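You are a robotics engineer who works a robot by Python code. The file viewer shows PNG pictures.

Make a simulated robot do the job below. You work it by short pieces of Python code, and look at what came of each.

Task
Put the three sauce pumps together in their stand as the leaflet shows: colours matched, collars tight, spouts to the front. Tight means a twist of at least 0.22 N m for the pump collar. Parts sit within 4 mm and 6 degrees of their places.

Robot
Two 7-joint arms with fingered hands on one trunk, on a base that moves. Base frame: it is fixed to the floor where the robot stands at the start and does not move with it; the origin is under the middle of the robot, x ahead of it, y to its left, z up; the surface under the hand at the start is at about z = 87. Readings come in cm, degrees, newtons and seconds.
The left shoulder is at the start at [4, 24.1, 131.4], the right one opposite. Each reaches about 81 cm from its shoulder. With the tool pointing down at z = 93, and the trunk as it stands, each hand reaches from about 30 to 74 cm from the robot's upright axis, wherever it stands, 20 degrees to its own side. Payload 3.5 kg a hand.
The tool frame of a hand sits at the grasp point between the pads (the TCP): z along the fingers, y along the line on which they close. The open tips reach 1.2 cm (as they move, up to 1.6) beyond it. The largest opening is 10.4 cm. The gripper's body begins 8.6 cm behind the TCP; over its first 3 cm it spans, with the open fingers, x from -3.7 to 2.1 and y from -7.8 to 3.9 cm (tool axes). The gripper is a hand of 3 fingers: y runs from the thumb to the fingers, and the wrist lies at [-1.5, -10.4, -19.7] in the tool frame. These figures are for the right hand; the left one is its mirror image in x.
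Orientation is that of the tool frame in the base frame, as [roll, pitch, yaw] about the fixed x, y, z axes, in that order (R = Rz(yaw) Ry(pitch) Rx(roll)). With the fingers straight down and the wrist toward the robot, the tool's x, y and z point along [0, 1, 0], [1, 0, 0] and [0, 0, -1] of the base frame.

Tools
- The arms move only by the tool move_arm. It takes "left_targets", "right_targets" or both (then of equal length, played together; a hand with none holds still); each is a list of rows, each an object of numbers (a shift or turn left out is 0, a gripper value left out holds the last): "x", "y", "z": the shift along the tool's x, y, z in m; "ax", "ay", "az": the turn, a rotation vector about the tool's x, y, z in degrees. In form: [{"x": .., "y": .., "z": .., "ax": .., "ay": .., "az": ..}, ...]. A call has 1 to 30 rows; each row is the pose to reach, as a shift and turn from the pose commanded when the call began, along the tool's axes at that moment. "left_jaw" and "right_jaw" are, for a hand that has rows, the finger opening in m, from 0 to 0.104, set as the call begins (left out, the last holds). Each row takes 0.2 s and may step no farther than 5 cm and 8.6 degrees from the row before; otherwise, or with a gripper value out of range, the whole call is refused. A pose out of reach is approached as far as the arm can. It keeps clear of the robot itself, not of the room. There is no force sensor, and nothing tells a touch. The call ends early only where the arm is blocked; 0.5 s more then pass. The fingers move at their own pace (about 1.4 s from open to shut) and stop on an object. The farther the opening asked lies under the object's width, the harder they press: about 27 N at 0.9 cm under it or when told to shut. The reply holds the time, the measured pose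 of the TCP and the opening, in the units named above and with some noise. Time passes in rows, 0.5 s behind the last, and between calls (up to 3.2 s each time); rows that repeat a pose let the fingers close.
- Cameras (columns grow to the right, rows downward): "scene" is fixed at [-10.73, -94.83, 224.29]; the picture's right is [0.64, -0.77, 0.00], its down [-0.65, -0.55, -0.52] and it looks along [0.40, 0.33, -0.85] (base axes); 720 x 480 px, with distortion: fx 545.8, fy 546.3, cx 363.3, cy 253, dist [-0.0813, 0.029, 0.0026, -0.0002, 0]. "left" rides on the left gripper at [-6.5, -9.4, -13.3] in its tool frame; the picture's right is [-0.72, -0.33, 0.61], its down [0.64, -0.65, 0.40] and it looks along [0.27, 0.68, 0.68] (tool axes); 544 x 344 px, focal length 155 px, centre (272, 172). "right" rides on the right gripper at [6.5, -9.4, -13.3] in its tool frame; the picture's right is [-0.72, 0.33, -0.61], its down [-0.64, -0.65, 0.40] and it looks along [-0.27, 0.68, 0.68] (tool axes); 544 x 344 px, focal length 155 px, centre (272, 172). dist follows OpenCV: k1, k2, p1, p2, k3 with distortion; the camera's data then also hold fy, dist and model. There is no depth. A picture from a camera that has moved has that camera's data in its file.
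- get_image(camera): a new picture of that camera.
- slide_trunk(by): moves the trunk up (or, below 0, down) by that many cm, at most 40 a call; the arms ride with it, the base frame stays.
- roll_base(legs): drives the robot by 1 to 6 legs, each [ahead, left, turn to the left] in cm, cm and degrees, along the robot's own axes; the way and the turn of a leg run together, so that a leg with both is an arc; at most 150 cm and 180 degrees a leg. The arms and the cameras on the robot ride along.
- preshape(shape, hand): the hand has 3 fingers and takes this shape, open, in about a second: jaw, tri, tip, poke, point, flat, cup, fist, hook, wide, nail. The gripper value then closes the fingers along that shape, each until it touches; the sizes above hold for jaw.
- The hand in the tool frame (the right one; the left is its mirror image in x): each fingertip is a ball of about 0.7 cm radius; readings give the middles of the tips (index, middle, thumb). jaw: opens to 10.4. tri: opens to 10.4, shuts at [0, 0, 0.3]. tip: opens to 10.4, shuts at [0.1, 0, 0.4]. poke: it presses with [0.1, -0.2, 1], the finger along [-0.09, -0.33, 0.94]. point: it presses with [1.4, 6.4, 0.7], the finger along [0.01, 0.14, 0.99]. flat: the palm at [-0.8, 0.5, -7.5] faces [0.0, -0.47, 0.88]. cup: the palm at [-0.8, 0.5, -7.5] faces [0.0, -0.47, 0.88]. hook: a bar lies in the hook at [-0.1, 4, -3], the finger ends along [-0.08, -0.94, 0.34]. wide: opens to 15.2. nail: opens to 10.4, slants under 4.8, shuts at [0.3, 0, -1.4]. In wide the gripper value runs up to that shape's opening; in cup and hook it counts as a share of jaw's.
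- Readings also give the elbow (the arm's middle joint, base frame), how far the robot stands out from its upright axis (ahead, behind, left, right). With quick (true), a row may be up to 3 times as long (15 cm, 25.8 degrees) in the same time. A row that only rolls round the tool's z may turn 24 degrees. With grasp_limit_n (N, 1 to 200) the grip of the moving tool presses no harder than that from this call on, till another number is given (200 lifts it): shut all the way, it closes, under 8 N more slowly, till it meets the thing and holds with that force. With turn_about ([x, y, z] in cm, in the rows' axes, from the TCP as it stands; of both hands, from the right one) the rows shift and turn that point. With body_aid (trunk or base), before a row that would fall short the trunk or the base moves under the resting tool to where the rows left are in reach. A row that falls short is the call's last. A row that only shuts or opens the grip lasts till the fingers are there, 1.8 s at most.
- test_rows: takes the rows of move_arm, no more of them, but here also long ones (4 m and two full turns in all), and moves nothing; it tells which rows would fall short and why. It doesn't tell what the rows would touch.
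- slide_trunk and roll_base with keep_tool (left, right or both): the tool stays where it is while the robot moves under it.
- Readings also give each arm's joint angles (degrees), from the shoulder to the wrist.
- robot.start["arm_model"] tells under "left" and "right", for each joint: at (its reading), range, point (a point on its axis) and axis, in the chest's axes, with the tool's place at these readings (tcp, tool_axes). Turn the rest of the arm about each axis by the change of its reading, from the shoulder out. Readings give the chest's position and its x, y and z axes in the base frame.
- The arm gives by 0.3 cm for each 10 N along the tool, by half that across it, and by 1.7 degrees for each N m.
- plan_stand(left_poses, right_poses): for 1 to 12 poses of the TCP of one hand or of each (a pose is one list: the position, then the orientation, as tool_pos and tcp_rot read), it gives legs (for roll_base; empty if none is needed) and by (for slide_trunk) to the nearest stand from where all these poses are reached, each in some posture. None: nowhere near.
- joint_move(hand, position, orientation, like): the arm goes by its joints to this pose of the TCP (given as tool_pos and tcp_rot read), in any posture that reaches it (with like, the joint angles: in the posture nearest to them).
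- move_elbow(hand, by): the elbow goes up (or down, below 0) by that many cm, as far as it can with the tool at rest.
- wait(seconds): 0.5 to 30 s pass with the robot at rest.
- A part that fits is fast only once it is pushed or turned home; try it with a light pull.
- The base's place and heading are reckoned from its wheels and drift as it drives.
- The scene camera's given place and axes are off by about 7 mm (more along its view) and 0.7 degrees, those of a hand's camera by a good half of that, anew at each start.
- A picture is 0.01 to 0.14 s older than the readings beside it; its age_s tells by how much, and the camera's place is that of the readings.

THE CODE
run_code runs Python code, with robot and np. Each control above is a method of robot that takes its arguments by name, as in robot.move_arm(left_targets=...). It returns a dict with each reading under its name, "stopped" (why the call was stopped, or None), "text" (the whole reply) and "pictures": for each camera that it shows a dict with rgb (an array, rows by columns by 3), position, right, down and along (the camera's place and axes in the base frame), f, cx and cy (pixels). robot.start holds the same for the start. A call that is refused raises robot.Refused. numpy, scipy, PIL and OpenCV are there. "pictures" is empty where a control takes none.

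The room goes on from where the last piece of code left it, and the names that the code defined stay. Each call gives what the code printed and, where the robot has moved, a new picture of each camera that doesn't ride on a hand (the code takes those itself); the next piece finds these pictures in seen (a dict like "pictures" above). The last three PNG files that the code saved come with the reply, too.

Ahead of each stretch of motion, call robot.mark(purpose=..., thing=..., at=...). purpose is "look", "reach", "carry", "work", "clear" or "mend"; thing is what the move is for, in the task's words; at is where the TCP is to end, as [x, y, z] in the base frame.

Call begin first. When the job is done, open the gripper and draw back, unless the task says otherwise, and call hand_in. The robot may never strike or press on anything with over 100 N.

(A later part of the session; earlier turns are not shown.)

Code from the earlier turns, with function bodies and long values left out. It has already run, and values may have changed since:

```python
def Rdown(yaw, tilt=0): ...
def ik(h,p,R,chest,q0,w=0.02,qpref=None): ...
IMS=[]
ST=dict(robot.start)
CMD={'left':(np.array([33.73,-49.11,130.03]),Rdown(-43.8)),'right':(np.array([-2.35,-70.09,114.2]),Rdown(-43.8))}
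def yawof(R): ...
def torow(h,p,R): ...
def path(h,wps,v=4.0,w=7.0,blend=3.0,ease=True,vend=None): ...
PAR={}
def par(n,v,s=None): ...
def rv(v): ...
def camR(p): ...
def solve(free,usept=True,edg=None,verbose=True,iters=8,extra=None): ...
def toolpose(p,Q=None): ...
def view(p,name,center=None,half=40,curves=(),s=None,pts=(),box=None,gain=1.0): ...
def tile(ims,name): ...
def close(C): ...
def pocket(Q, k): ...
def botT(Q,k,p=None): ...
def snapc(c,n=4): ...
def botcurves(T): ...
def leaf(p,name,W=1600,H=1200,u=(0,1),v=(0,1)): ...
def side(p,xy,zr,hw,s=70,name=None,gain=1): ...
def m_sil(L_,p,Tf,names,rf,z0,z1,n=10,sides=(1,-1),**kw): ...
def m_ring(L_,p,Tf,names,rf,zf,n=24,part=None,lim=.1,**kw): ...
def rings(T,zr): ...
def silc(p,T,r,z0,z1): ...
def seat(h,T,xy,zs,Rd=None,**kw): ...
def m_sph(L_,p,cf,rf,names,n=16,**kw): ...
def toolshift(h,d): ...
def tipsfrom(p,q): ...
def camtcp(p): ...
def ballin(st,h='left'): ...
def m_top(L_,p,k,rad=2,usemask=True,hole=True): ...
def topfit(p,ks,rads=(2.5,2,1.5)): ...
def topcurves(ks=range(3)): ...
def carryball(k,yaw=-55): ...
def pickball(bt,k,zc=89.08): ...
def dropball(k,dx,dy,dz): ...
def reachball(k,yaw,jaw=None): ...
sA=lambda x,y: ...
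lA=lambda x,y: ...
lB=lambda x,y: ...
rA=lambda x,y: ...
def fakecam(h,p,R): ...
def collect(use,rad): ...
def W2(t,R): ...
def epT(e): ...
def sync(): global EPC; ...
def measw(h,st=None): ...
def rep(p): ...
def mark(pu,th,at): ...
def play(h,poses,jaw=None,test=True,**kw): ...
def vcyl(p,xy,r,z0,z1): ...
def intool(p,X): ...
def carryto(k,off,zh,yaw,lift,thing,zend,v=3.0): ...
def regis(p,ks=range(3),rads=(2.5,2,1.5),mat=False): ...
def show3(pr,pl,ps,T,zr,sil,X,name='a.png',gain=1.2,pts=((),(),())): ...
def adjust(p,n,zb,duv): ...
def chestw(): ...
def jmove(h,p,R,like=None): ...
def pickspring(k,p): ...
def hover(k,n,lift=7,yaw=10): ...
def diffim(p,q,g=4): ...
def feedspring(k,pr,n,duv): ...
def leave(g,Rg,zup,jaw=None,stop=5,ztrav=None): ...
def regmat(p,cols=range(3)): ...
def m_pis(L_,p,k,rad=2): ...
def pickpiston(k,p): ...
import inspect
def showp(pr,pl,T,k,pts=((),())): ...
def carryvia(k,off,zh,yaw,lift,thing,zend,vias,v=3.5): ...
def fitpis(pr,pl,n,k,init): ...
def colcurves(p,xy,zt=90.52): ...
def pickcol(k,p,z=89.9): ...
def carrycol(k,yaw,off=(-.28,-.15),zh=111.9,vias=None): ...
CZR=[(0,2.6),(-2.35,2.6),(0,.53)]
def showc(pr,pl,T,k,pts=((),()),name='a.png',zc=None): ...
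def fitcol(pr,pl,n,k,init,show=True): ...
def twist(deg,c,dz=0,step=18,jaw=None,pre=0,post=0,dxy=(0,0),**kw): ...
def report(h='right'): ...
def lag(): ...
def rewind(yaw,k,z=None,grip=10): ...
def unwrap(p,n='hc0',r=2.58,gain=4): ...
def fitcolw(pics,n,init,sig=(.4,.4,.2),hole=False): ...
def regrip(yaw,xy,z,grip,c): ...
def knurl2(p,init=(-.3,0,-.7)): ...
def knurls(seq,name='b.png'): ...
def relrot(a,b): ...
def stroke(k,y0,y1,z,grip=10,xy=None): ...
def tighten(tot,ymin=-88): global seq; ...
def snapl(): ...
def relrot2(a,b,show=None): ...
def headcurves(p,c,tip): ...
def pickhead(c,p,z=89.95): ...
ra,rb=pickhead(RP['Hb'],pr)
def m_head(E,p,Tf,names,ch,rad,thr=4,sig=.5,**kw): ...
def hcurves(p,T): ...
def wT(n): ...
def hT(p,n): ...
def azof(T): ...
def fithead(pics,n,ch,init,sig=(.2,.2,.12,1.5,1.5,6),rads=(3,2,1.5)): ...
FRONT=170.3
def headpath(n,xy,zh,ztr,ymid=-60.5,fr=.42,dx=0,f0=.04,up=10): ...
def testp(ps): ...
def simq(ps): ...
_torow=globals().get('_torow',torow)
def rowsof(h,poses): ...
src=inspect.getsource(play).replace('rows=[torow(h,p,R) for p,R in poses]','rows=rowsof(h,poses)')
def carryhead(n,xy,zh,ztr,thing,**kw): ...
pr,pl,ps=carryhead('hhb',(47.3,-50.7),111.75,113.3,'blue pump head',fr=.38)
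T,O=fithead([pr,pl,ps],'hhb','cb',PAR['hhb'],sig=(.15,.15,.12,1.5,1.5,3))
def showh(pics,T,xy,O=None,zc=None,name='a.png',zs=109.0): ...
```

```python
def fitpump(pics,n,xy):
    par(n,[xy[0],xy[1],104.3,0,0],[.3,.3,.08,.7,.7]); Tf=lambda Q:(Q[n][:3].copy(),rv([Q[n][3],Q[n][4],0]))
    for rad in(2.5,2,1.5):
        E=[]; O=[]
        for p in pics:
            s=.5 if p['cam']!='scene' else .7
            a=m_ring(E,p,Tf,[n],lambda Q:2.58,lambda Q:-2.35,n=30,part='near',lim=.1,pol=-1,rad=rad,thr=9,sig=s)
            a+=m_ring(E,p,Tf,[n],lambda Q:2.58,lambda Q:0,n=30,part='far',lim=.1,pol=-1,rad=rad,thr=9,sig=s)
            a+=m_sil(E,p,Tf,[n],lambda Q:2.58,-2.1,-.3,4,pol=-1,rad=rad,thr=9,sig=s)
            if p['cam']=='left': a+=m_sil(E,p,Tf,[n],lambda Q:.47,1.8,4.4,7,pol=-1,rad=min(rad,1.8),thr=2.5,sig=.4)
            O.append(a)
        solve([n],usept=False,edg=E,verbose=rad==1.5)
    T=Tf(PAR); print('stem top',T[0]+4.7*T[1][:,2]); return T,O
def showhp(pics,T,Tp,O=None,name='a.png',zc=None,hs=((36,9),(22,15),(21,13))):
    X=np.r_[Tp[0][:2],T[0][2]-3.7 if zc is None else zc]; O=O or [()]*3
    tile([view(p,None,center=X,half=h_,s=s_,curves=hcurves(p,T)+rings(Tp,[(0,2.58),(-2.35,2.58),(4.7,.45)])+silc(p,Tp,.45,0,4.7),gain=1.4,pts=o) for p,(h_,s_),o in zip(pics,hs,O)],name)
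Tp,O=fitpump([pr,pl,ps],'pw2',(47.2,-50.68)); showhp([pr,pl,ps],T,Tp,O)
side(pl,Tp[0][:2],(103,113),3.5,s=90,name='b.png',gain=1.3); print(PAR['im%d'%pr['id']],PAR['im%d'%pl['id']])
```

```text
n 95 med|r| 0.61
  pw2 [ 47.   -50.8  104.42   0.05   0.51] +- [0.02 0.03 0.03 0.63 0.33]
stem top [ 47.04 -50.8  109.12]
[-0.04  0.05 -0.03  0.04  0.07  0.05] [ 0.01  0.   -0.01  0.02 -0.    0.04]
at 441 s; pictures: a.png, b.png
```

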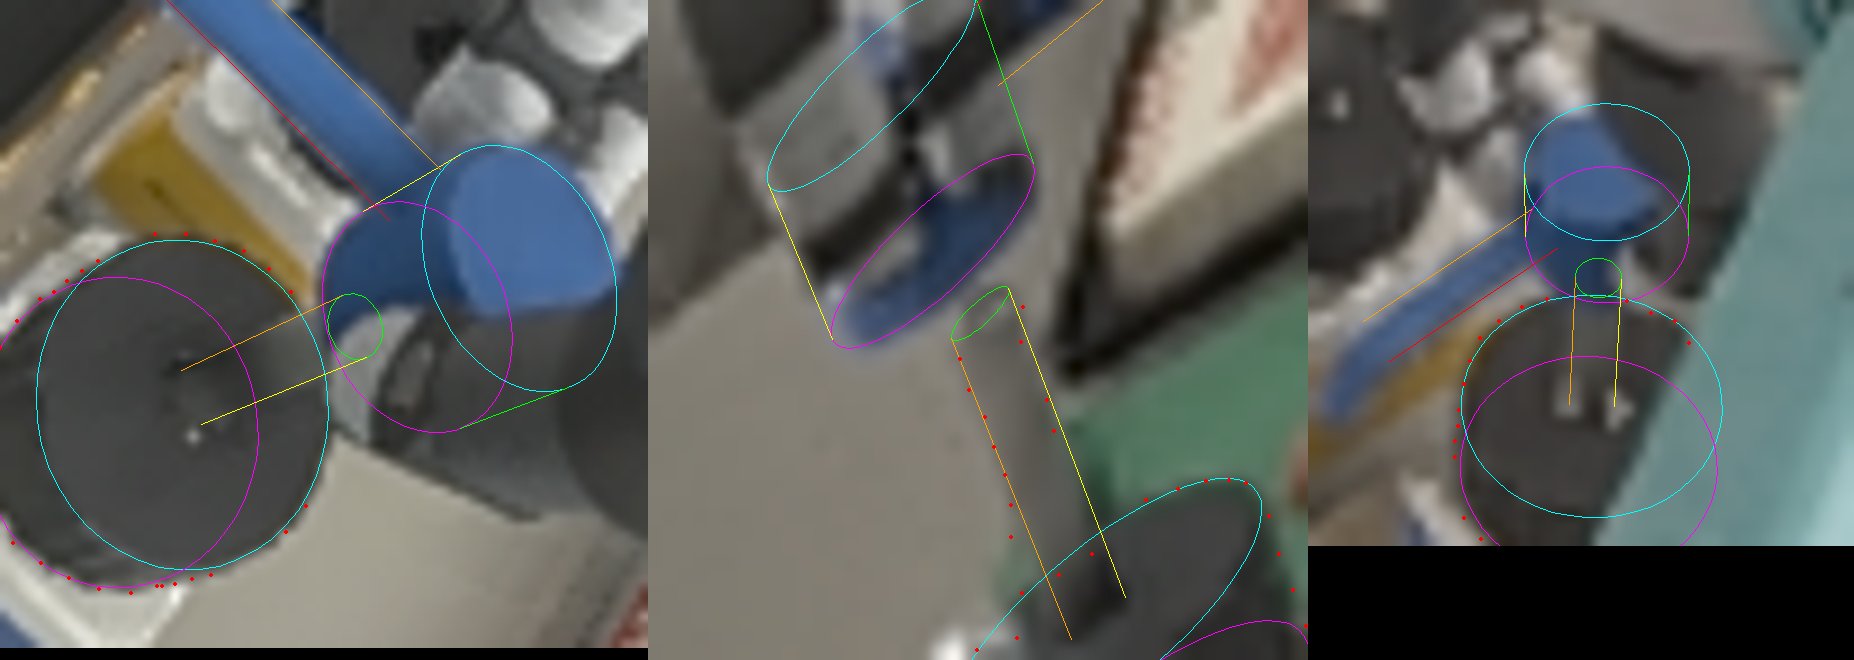

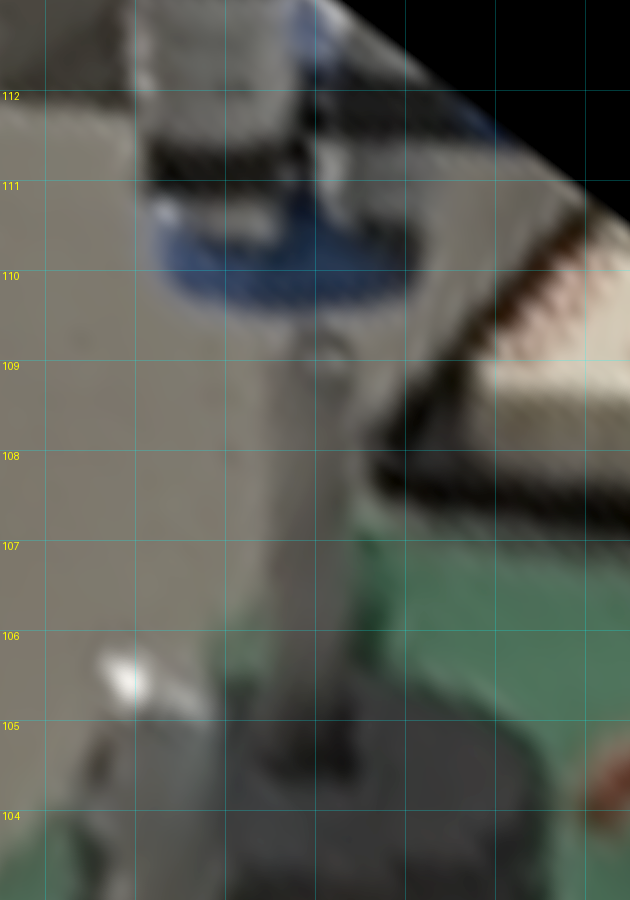

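```python
PAR['hhb'][3:5]=[1.3,-.5]; T=hT(pr,'hhb')(PAR); Rd=rv([0,0,FRONT]); xyb=np.array([47.08,-50.78])
seat('right',T,xyb,[111.9,111.5,111.1,110.6,110.3],Rd=Rd)
def lookhead(n,ch,Tp,zr=(103,113)):
    pr,pl,ps=snapc('right',8),snapl(),snapc('scene',8); regis(pr,ks=[]); print(ST['right_fingertips'])
    T,O=fithead([pr,pl,ps],n,ch,PAR[n].copy(),sig=(.12,.12,.25,1.5,1.5,3)); showhp([pr,pl,ps],T,Tp,O,zc=T[0][2]-2.8)
    return pr,pl,ps,T
pr,pl,ps,T=lookhead('hhb','cb',Tp); side(pl,Tp[0][:2],(103,113),3.5,s=80,name='b.png',gain=1.3)
```

```text
t 441.9 right rows 5 cmd [ 46.52 -50.66 109.69] yaw 88.1 err [0.02 0.09 0.62] [ 0.   -0.32 -0.44] fk [-0.04  0.05  0.47] [ 0.16 -0.35 -0.34] w 2.1 q [ 101   64 -104   85  132  -72  -78] chz 131.39
  NOTE ["right joints allow a turn about the tool's z of: [220.0, -110.0]"]
[[0.6, 1.51, 0.49], [-1.08, 1.82, 0.33], [-0.01, -1.98, 0.25]]
n 68 med|r| 0.58
  hhb [-0.56 -0.06 -0.64  1.62  1.45 -5.2 ] +- [0.04 0.05 0.03 1.42 0.86 0.92]
origin [ 47.01 -50.71 110.84] axis [0.02 0.01 1.  ] spout az 172.6 foot [ 46.95 -50.73 108.42]
at 442 s; pictures: scene, a.png, b.png
```

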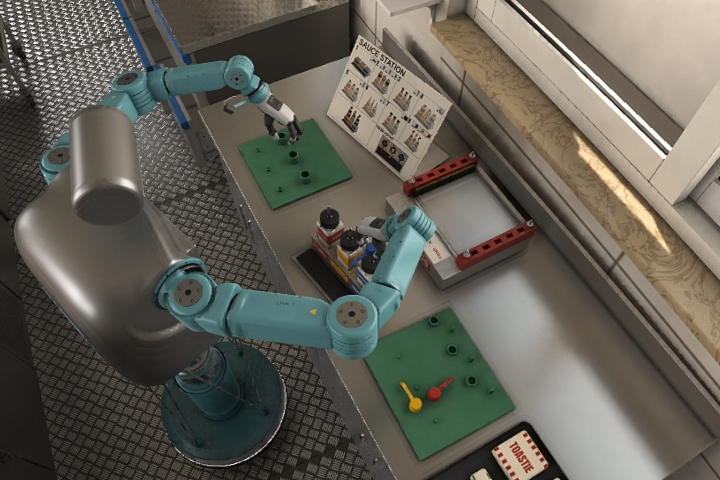

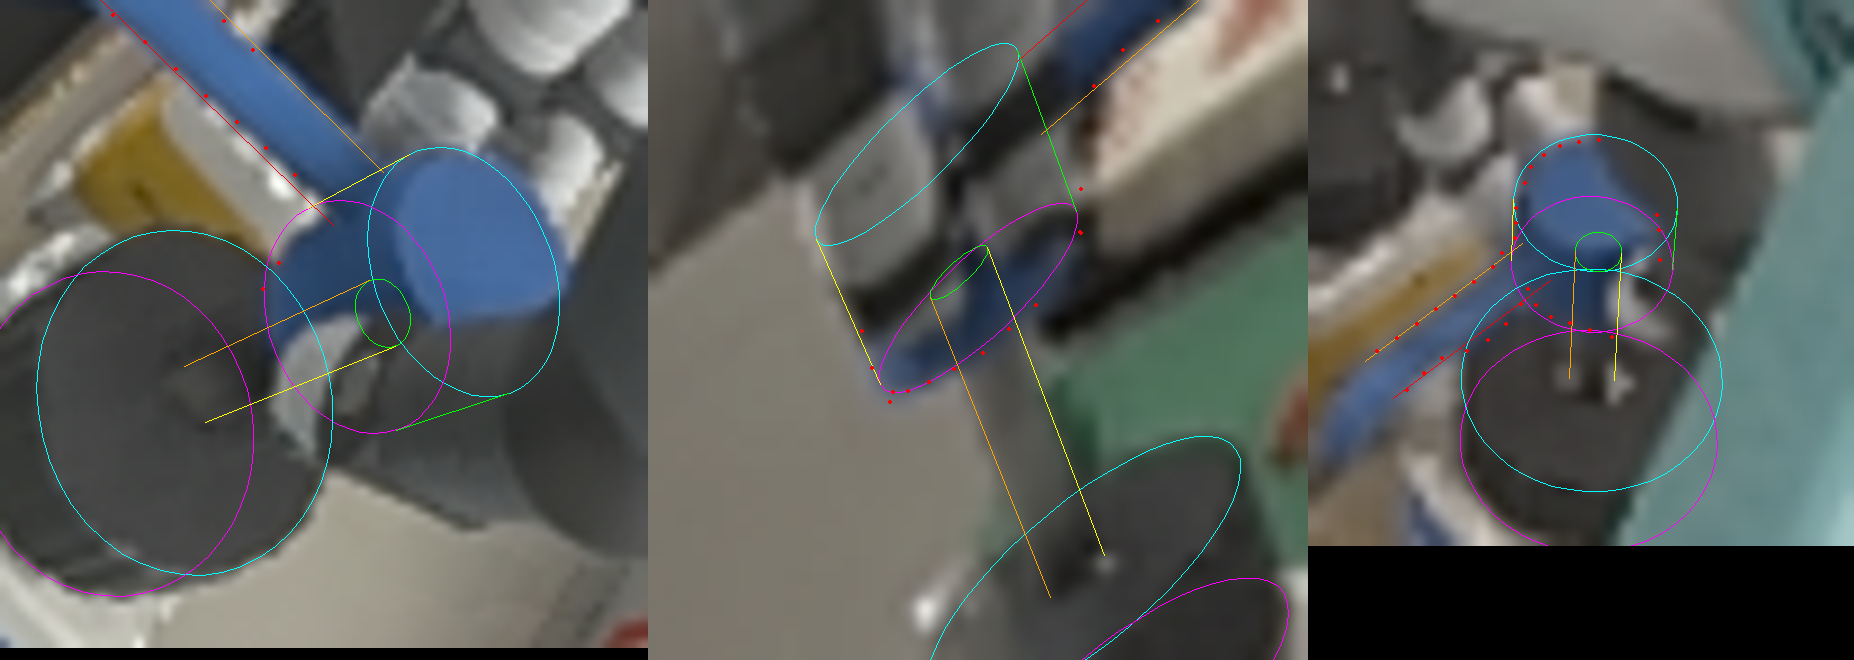

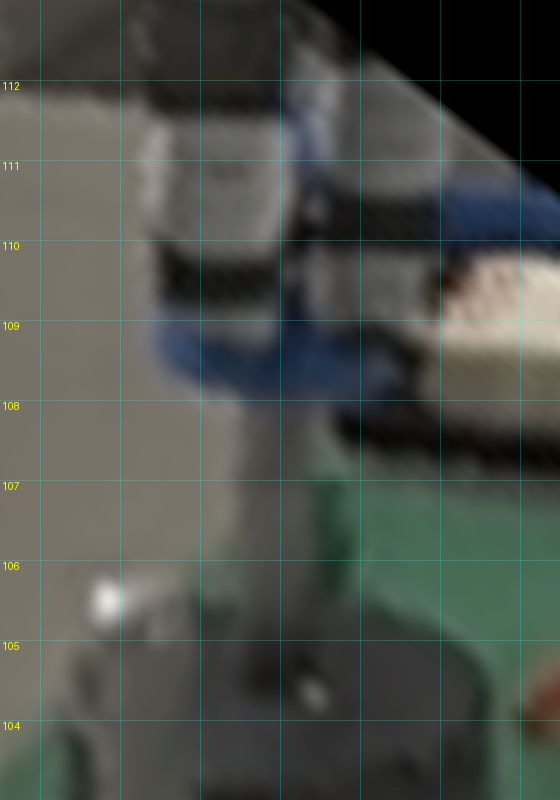

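```python
mark('work','blue pump head',CMD['right'][0]+[0,0,-.4]); H1=[pl]
p0,R0=CMD['right']
play('right',[(p0,R0),(p0+[0,0,-.2],R0),(p0+[0,0,-.4],R0)],jaw=0,grasp_limit_n=26)
pr,pl,ps,T=lookhead('hhb','cb',Tp); H1.append(pl); tile([side(p,Tp[0][:2],(103,113),3.5,s=80,gain=1.3) for p in H1],'b.png')
```

```text
t 443.3 right rows 3 cmd [ 46.52 -50.66 109.29] yaw 88.1 err [ 0.05 -0.08  0.44] [ 0.   -0.32 -0.34] fk [ 0.13 -0.01  0.49] [-0.01 -0.27 -0.33] w 1.88 q [ 100   63 -105   85  132  -71  -79] chz 131.84
  NOTE ["right joints allow a turn about the tool's z of: [220.0, -110.0]"]
[[0.43, 1.52, 0.44], [-1.17, 1.78, 0.31], [-0.01, -1.92, 0.3]]
n 67 med|r| 0.38
  hhb [-0.64  0.04 -0.68  2.17  2.94 -5.79] +- [0.04 0.05 0.04 1.44 0.74 0.87]
origin [ 47.16 -50.65 110.37] axis [0.05 0.01 1.  ] spout az 171.9 foot [ 47.03 -50.68 107.96]
at 444 s; pictures: scene, a.png, b.png
```

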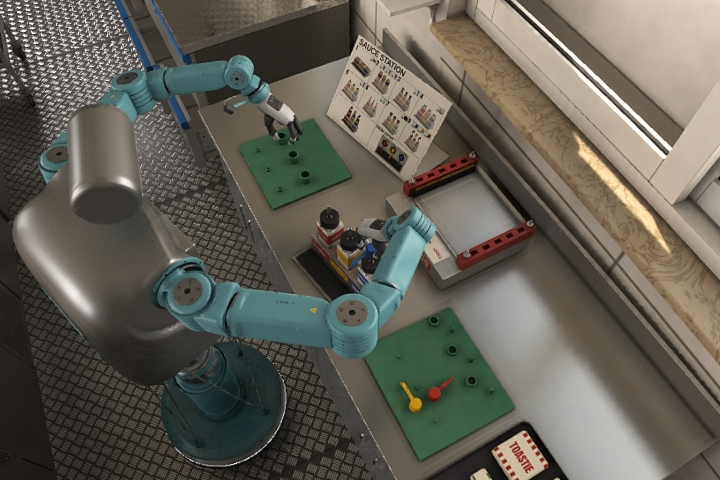

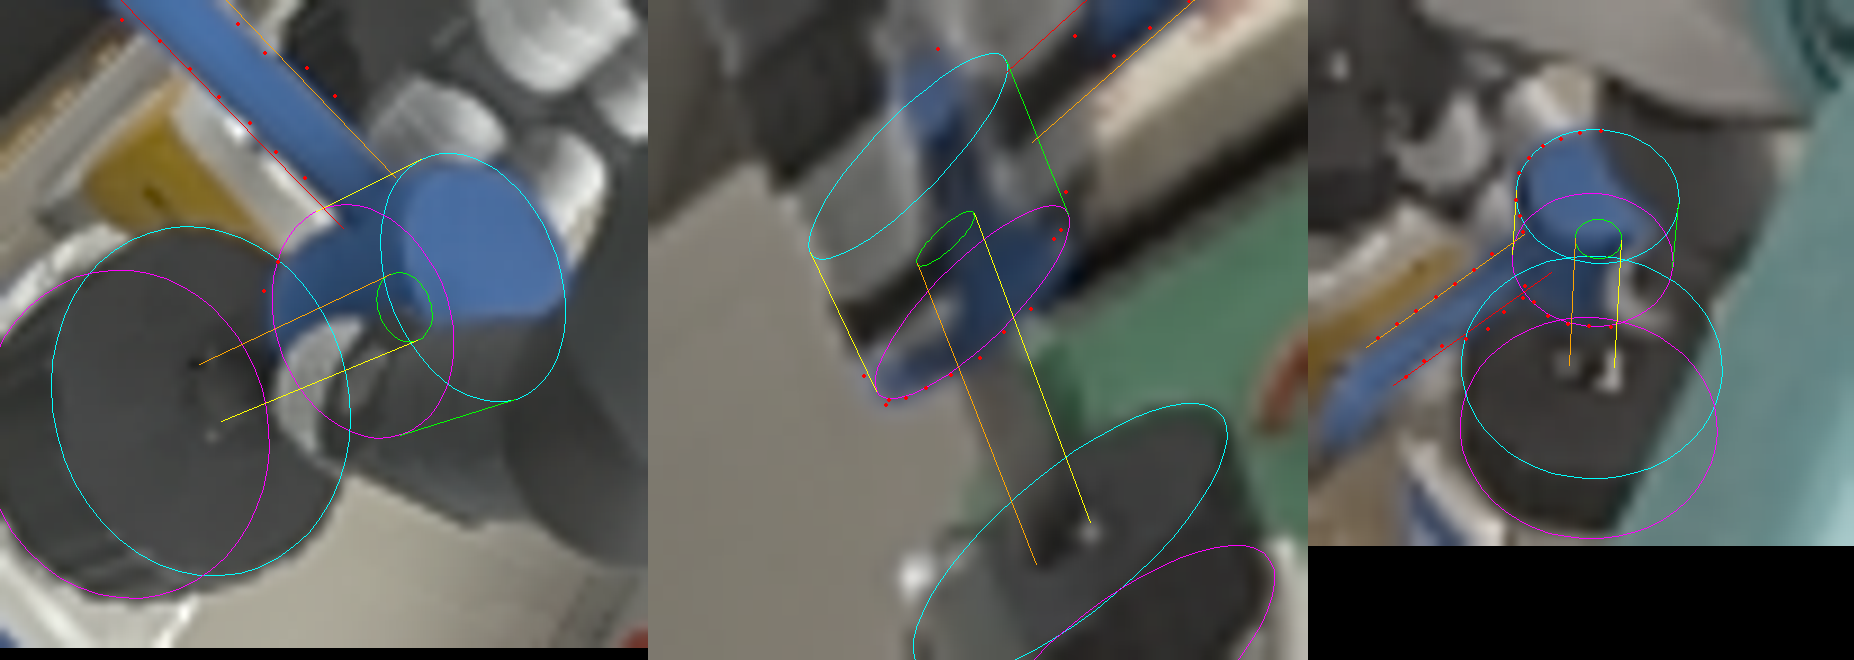

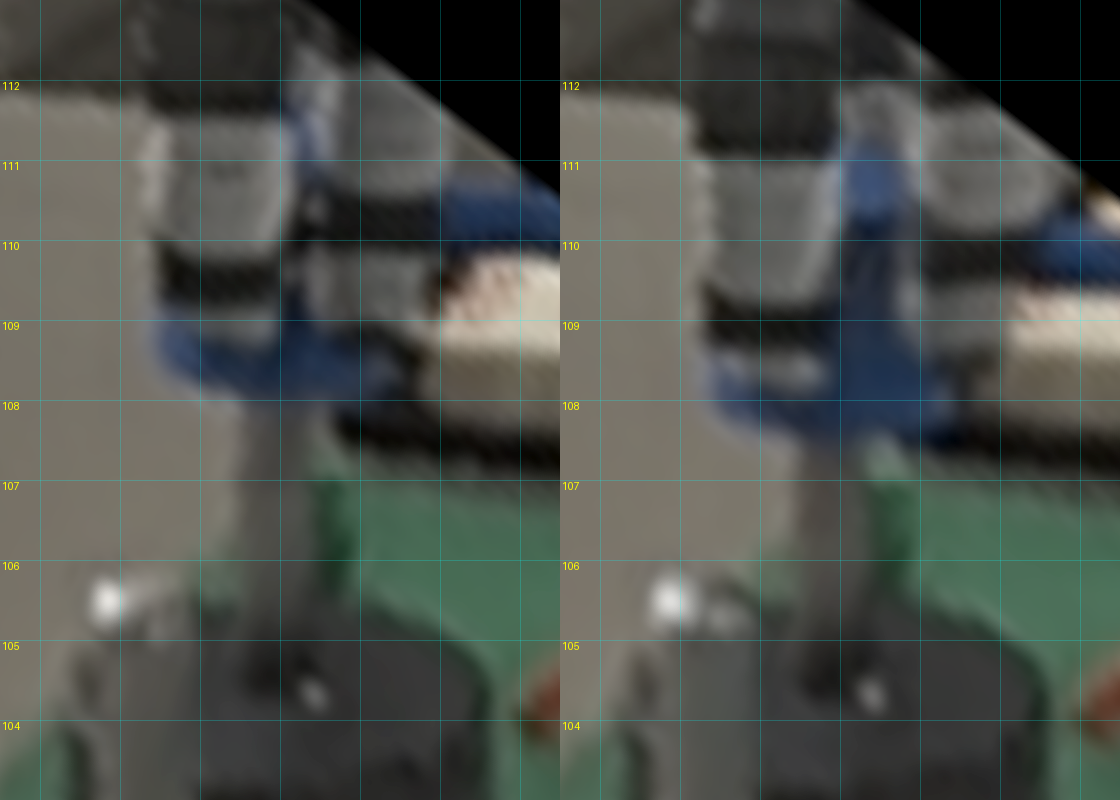

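```python
p0,R0=CMD['right']
play('right',[(p0+[0,0,-.2],R0),(p0+[0,0,-.4],R0)])
pr,pl,ps,T=lookhead('hhb','cb',Tp); H1.append(pl); tile([side(p,Tp[0][:2],(103,113),3.5,s=80,gain=1.3) for p in H1],'b.png')
```

```text
t 445.2 right rows 2 cmd [ 46.52 -50.66 108.89] yaw 88.1 err [-0.23  0.16  0.72] [ 0.2  -0.32 -0.14] fk [-0.08  0.11  0.61] [ 0.16 -0.29 -0.26] w 1.89 q [ 100   63 -105   85  132  -70  -79] chz 131.84
  NOTE ["right joints allow a turn about the tool's z of: [210.0, -110.0]"]
[[0.21, 1.07, 0.21], [-1.06, 1.69, 0.43], [0.14, -1.81, 0.18]]
n 30 med|r| 0.63
  hhb [-0.65 -0.09 -0.26  2.41  3.03 -2.57] +- [0.05 0.08 0.12 1.45 1.32 1.43]
origin [ 46.98 -50.69 109.42] axis [0.06 0.02 1.  ] spout az 175.4 foot [ 46.84 -50.74 107.  ]
at 446 s; pictures: scene, a.png, b.png
```

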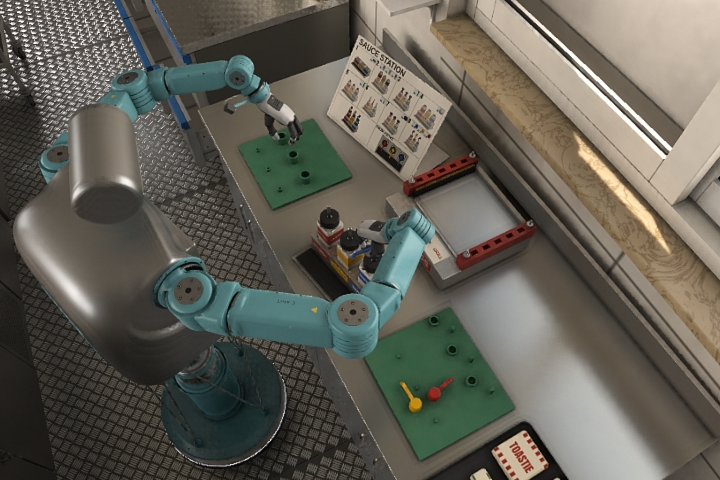

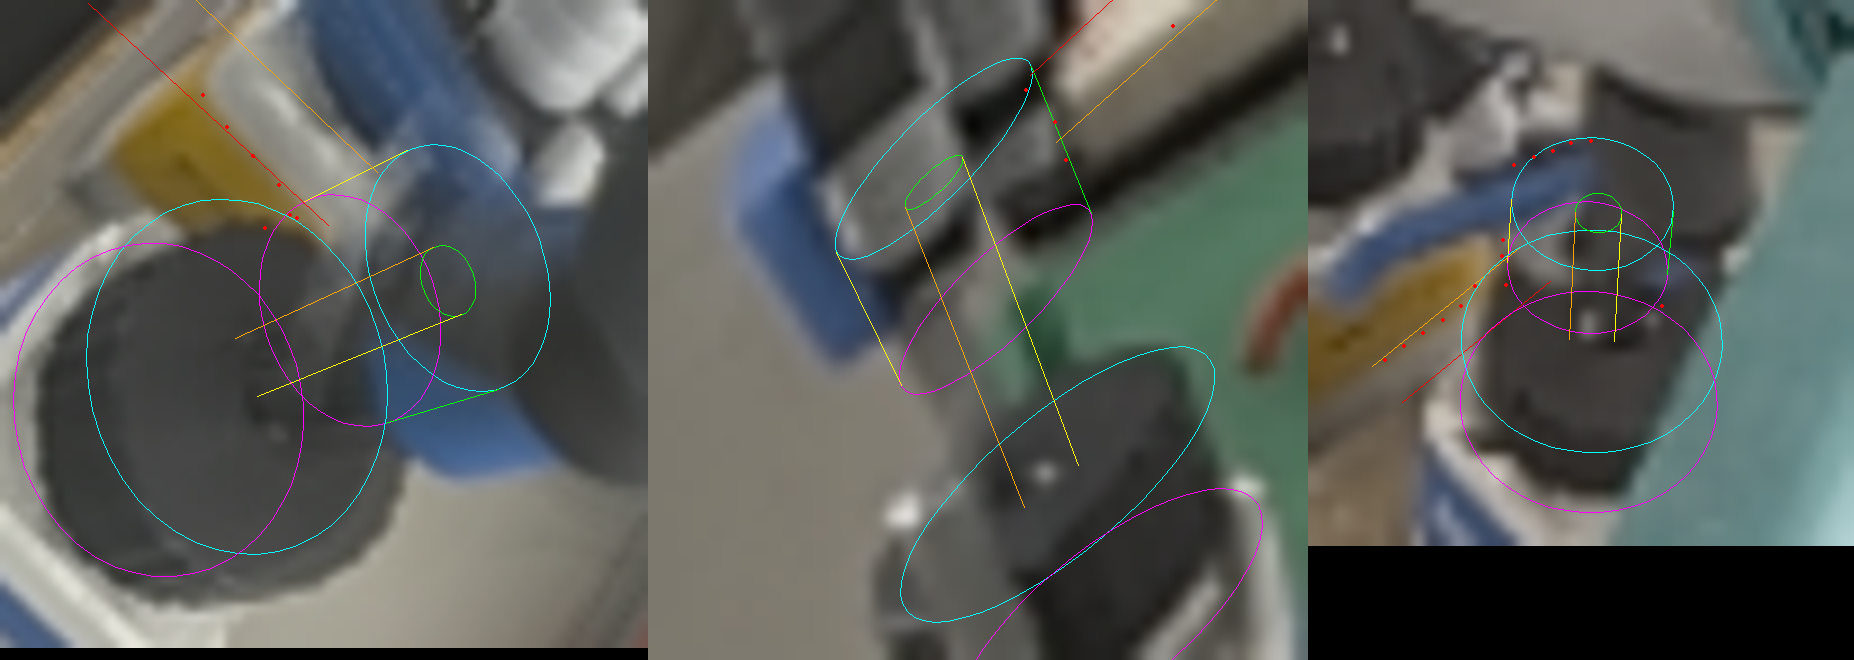

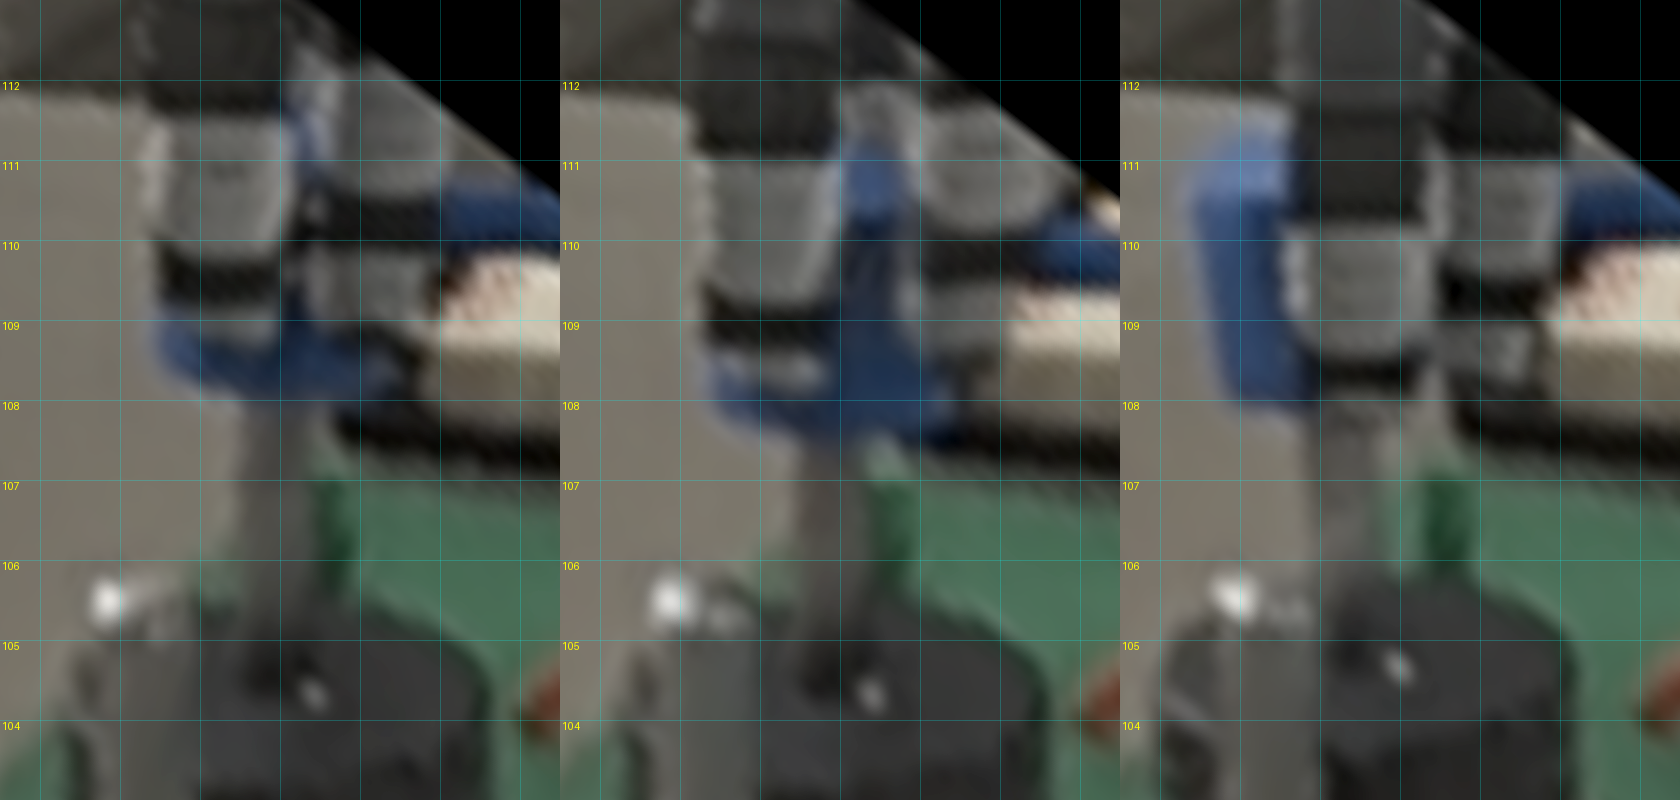

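```python
mark('mend','blue pump head',CMD['right'][0]+[0,0,.8])
p0,R0=CMD['right']
play('right',[(p0+[0,0,.5],R0),(p0+[0,0,.8],R0),(p0+[0,0,.8],R0)],jaw=4.8)
pr,pl,ps=snapc('right',8),snapl(),snapc('scene',8); regis(pr,ks=[]); print(ST['right_fingertips'])
Tp,O=fitpump([pr,pl,ps],'pw2',(47.2,-50.7))
T,O=fithead([pr,pl,ps],'hhb','cb',[-.7,0,-.65,0,0,-6],sig=(.3,.3,.3,1.5,1.5,5),rads=(4,3,2,1.5)); showhp([pr,pl,ps],T,Tp,O,zc=T[0][2]-2.3,hs=((45,7),(27,12),(26,12)))
H1.append(pl); tile([side(p,Tp[0][:2],(103,113),3.5,s=65,gain=1.3) for p in H1],'b.png')
```

```text
t 446.6 right rows 3 cmd [ 46.52 -50.66 109.69] yaw 88.1 err [-0.05  0.12 -0.03] [ 0.01 -0.12 -0.34] fk [-0.08  0.07  0.14] [-0.01 -0.16 -0.34] w 3.95 q [ 100   63 -105   85  132  -71  -78] chz 131.97
  NOTE ["right joints allow a turn about the tool's z of: [230.0, -110.0]"]
[[0.5, 2.76, 0.34], [-1.03, 2.94, 0.27], [0.19, -2.81, 0.16]]
n 92 med|r| 0.67
  pw2 [ 46.98 -50.76 104.44   0.01   0.41] +- [0.02 0.03 0.03 0.62 0.39]
stem top [ 47.01 -50.77 109.14]
n 62 med|r| 0.64
  hhb [-0.62 -0.11 -0.59 -0.16 -0.49  2.56] +- [0.05 0.05 0.05 1.33 1.04 1.02]
origin [ 47.12 -50.81 110.19] axis [-0.01 -0.02  1.  ] spout az -179.6 foot [ 47.14 -50.76 107.77]
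at 447 s; pictures: scene, a.png, b.png
```

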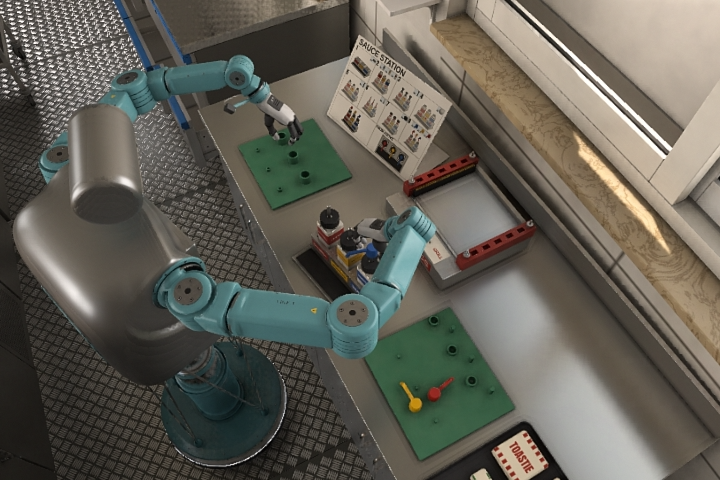

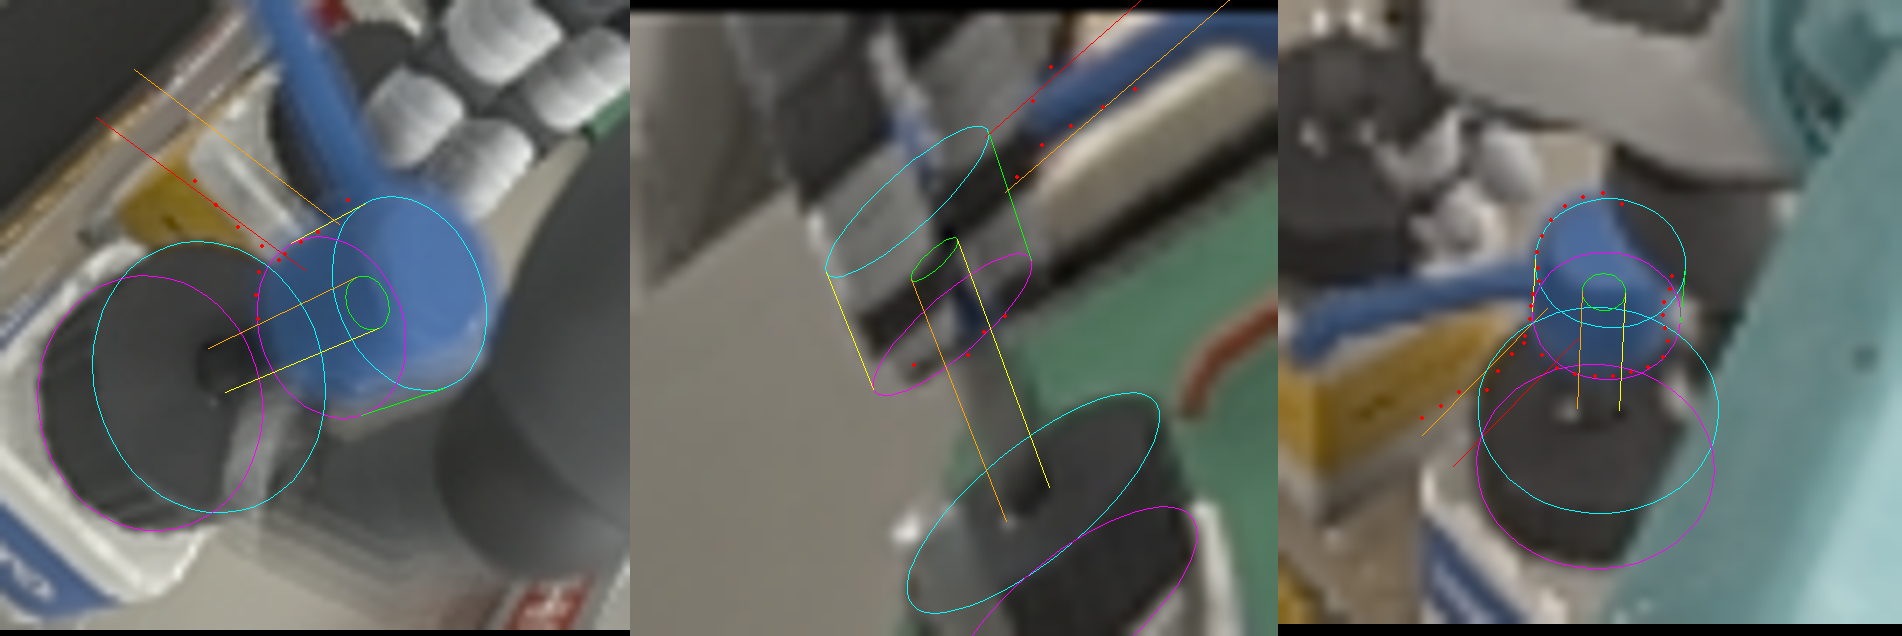

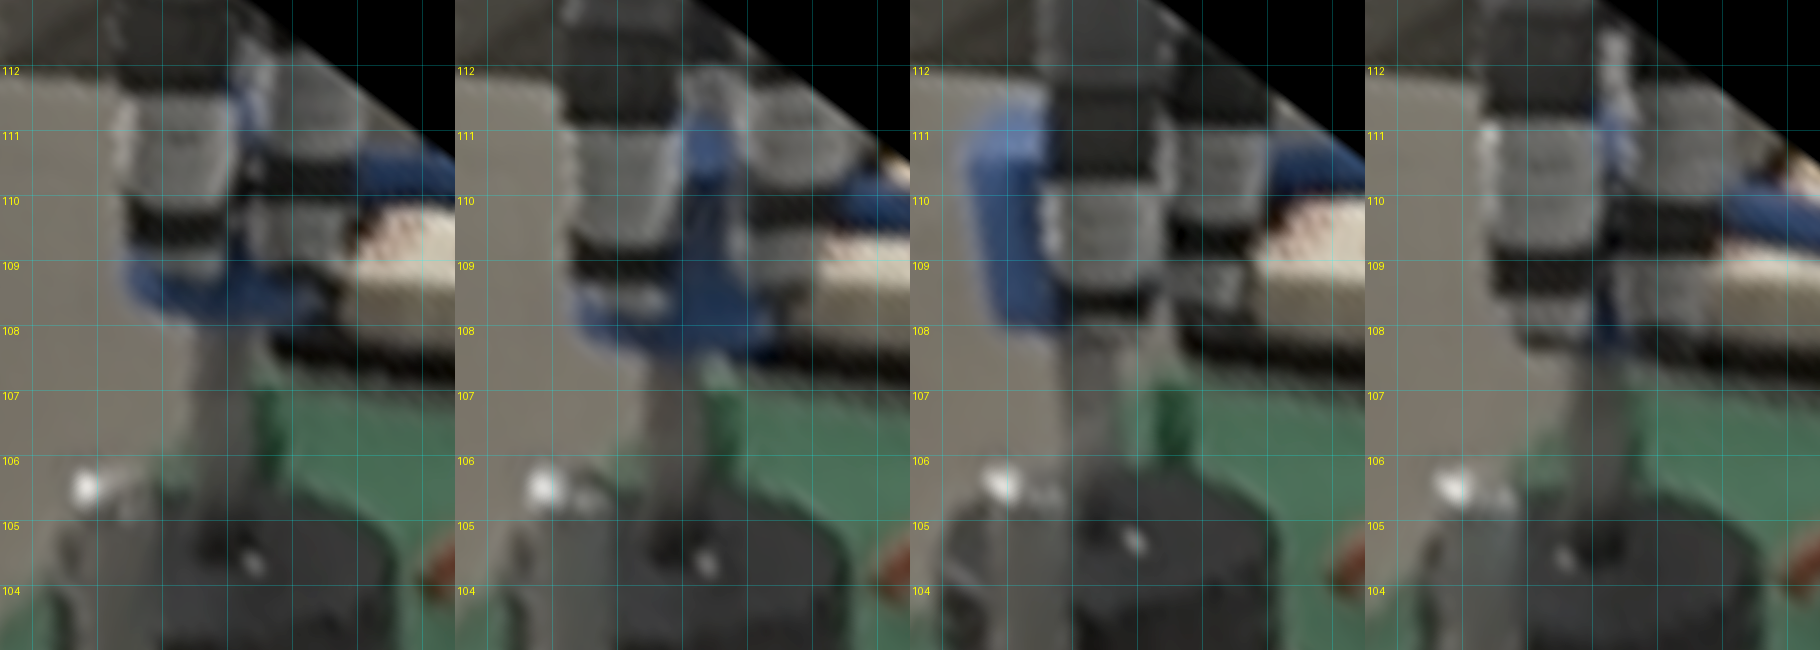

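```python
pr,pl,ps=snapc('right',8),snapl(),snapc('scene',8); regis(pr,ks=[]); report()
Tp,O=fitpump([pr,pl,ps],'pw2',(47.1,-50.7))
T,O=fithead([pr,pl,ps],'hhb','cb',[-.6,0,-.65,0,0,-35],sig=(.3,.3,.3,1.,1.,8),rads=(4,3,2,1.5)); showhp([pr,pl,ps],T,Tp,O,zc=T[0][2]-1.3,hs=((53,6),(27,12),(26,12)))
leaf(ps,'b.png',W=900,H=700,u=(0,.55),v=(.6,1))
```

```text
t 446.6 cmd [ 46.52 -50.66 109.69] yaw 88.1 err [-0.05  0.12 -0.03] [ 0.01 -0.12 -0.34] fk [-0.08  0.07  0.14] [-0.01 -0.16 -0.34] w 3.95 q [ 100   63 -105   85  132  -71  -78] [[0.5, 2.76, 0.34], [-1.03, 2.94, 0.27], [0.19, -2.81, 0.16]]
n 92 med|r| 0.61
  pw2 [ 47.02 -50.77 104.44   0.02   0.82] +- [0.02 0.03 0.03 0.62 0.36]
stem top [ 47.08 -50.77 109.14]
n 77 med|r| 0.68
  hhb [ -0.69  -0.09  -0.7    0.11   0.05 -38.29] +- [0.03 0.04 0.04 0.94 0.9  1.  ]
origin [ 47.18 -50.8  110.28] axis [ 0.   -0.02  1.  ] spout az 139.5 foot [ 47.17 -50.75 107.86]
at 447 s; pictures: a.png, b.png
```

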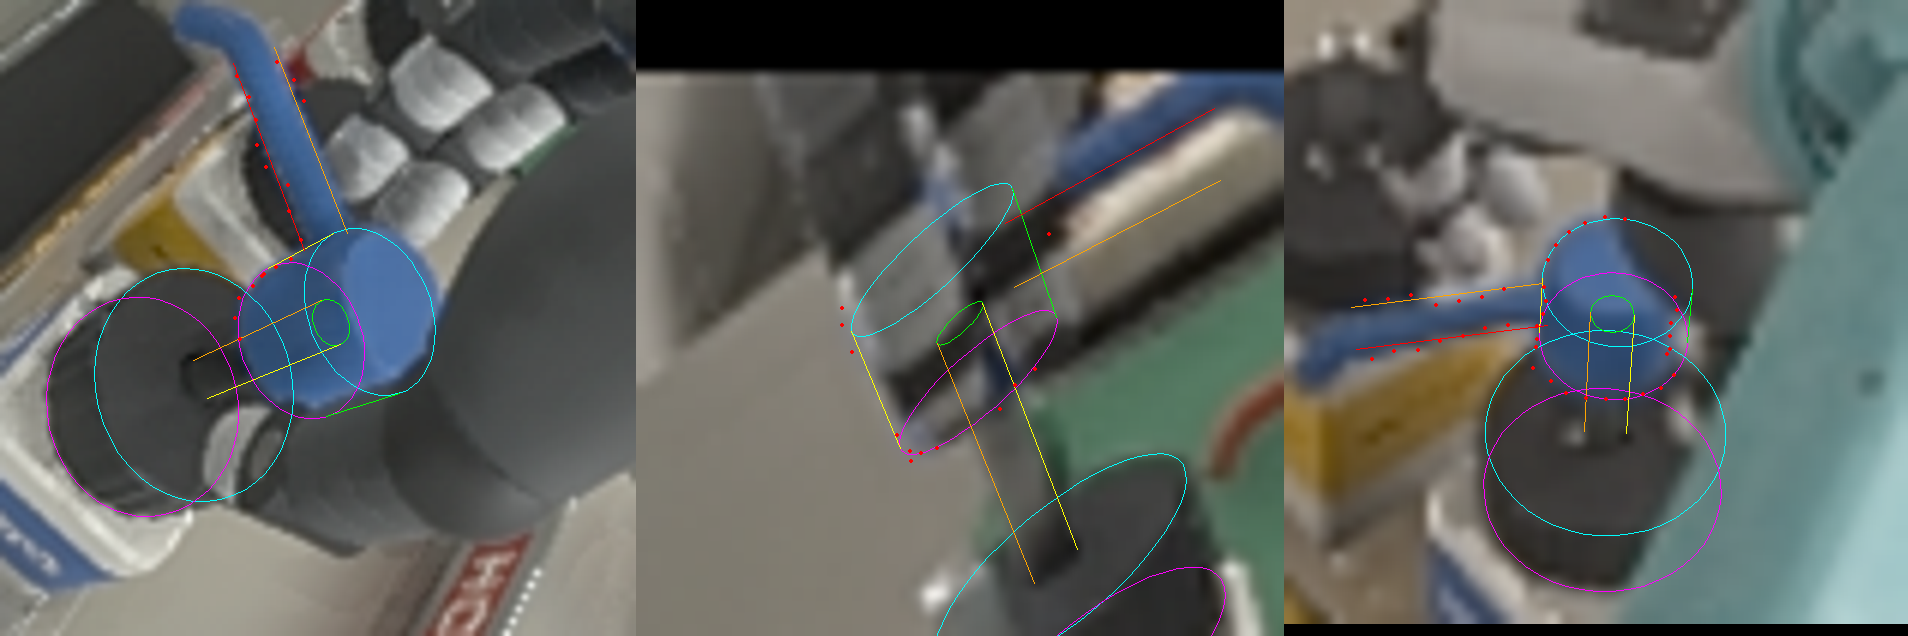

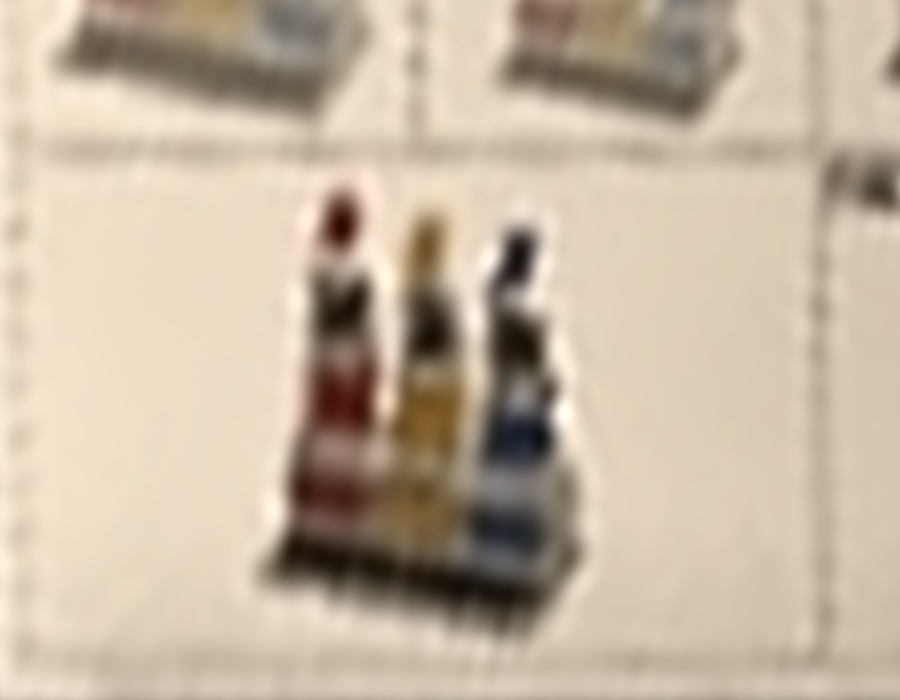

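```python
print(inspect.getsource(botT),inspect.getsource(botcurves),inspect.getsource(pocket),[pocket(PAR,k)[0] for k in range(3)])
pk=[close(pocket(PAR,k)[1]) for k in range(3)]
S=[p for p in (IMS if isinstance(IMS,list) else IMS.values()) if p['cam']=='scene']; print([(p['id'],round(p['st']['time'])) for p in S][-14:])
ref=[p for p in S if 150<p['st']['time']<226][-1]
tile([view(pr,None,center=np.r_[47.3,-50.7,97],half=45,s=9,curves=pk,gain=1.2),view(pl,None,center=np.r_[48.8,-42,95],half=70,s=6,curves=pk,gain=1.2)],'a.png')
X=np.r_[44,-42,92]; tile([view(p,None,center=X,half=58,s=5,curves=pk) for p in(ref,ps)]+[view(diffim(ps,ref),None,center=X,half=58,s=5)],'b.png')
```

```text
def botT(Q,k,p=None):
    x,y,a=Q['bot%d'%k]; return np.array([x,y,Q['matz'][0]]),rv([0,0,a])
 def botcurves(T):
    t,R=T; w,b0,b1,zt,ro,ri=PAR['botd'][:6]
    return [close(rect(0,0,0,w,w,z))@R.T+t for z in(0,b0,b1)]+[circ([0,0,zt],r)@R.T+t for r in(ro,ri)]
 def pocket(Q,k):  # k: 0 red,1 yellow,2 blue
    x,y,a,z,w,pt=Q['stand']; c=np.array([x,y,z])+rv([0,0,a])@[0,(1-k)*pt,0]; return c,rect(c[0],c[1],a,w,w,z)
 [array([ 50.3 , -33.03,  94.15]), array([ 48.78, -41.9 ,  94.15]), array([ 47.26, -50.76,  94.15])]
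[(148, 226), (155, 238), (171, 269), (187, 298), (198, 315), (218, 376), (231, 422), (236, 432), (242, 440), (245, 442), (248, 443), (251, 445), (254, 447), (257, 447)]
at 447 s; pictures: a.png, b.png
```

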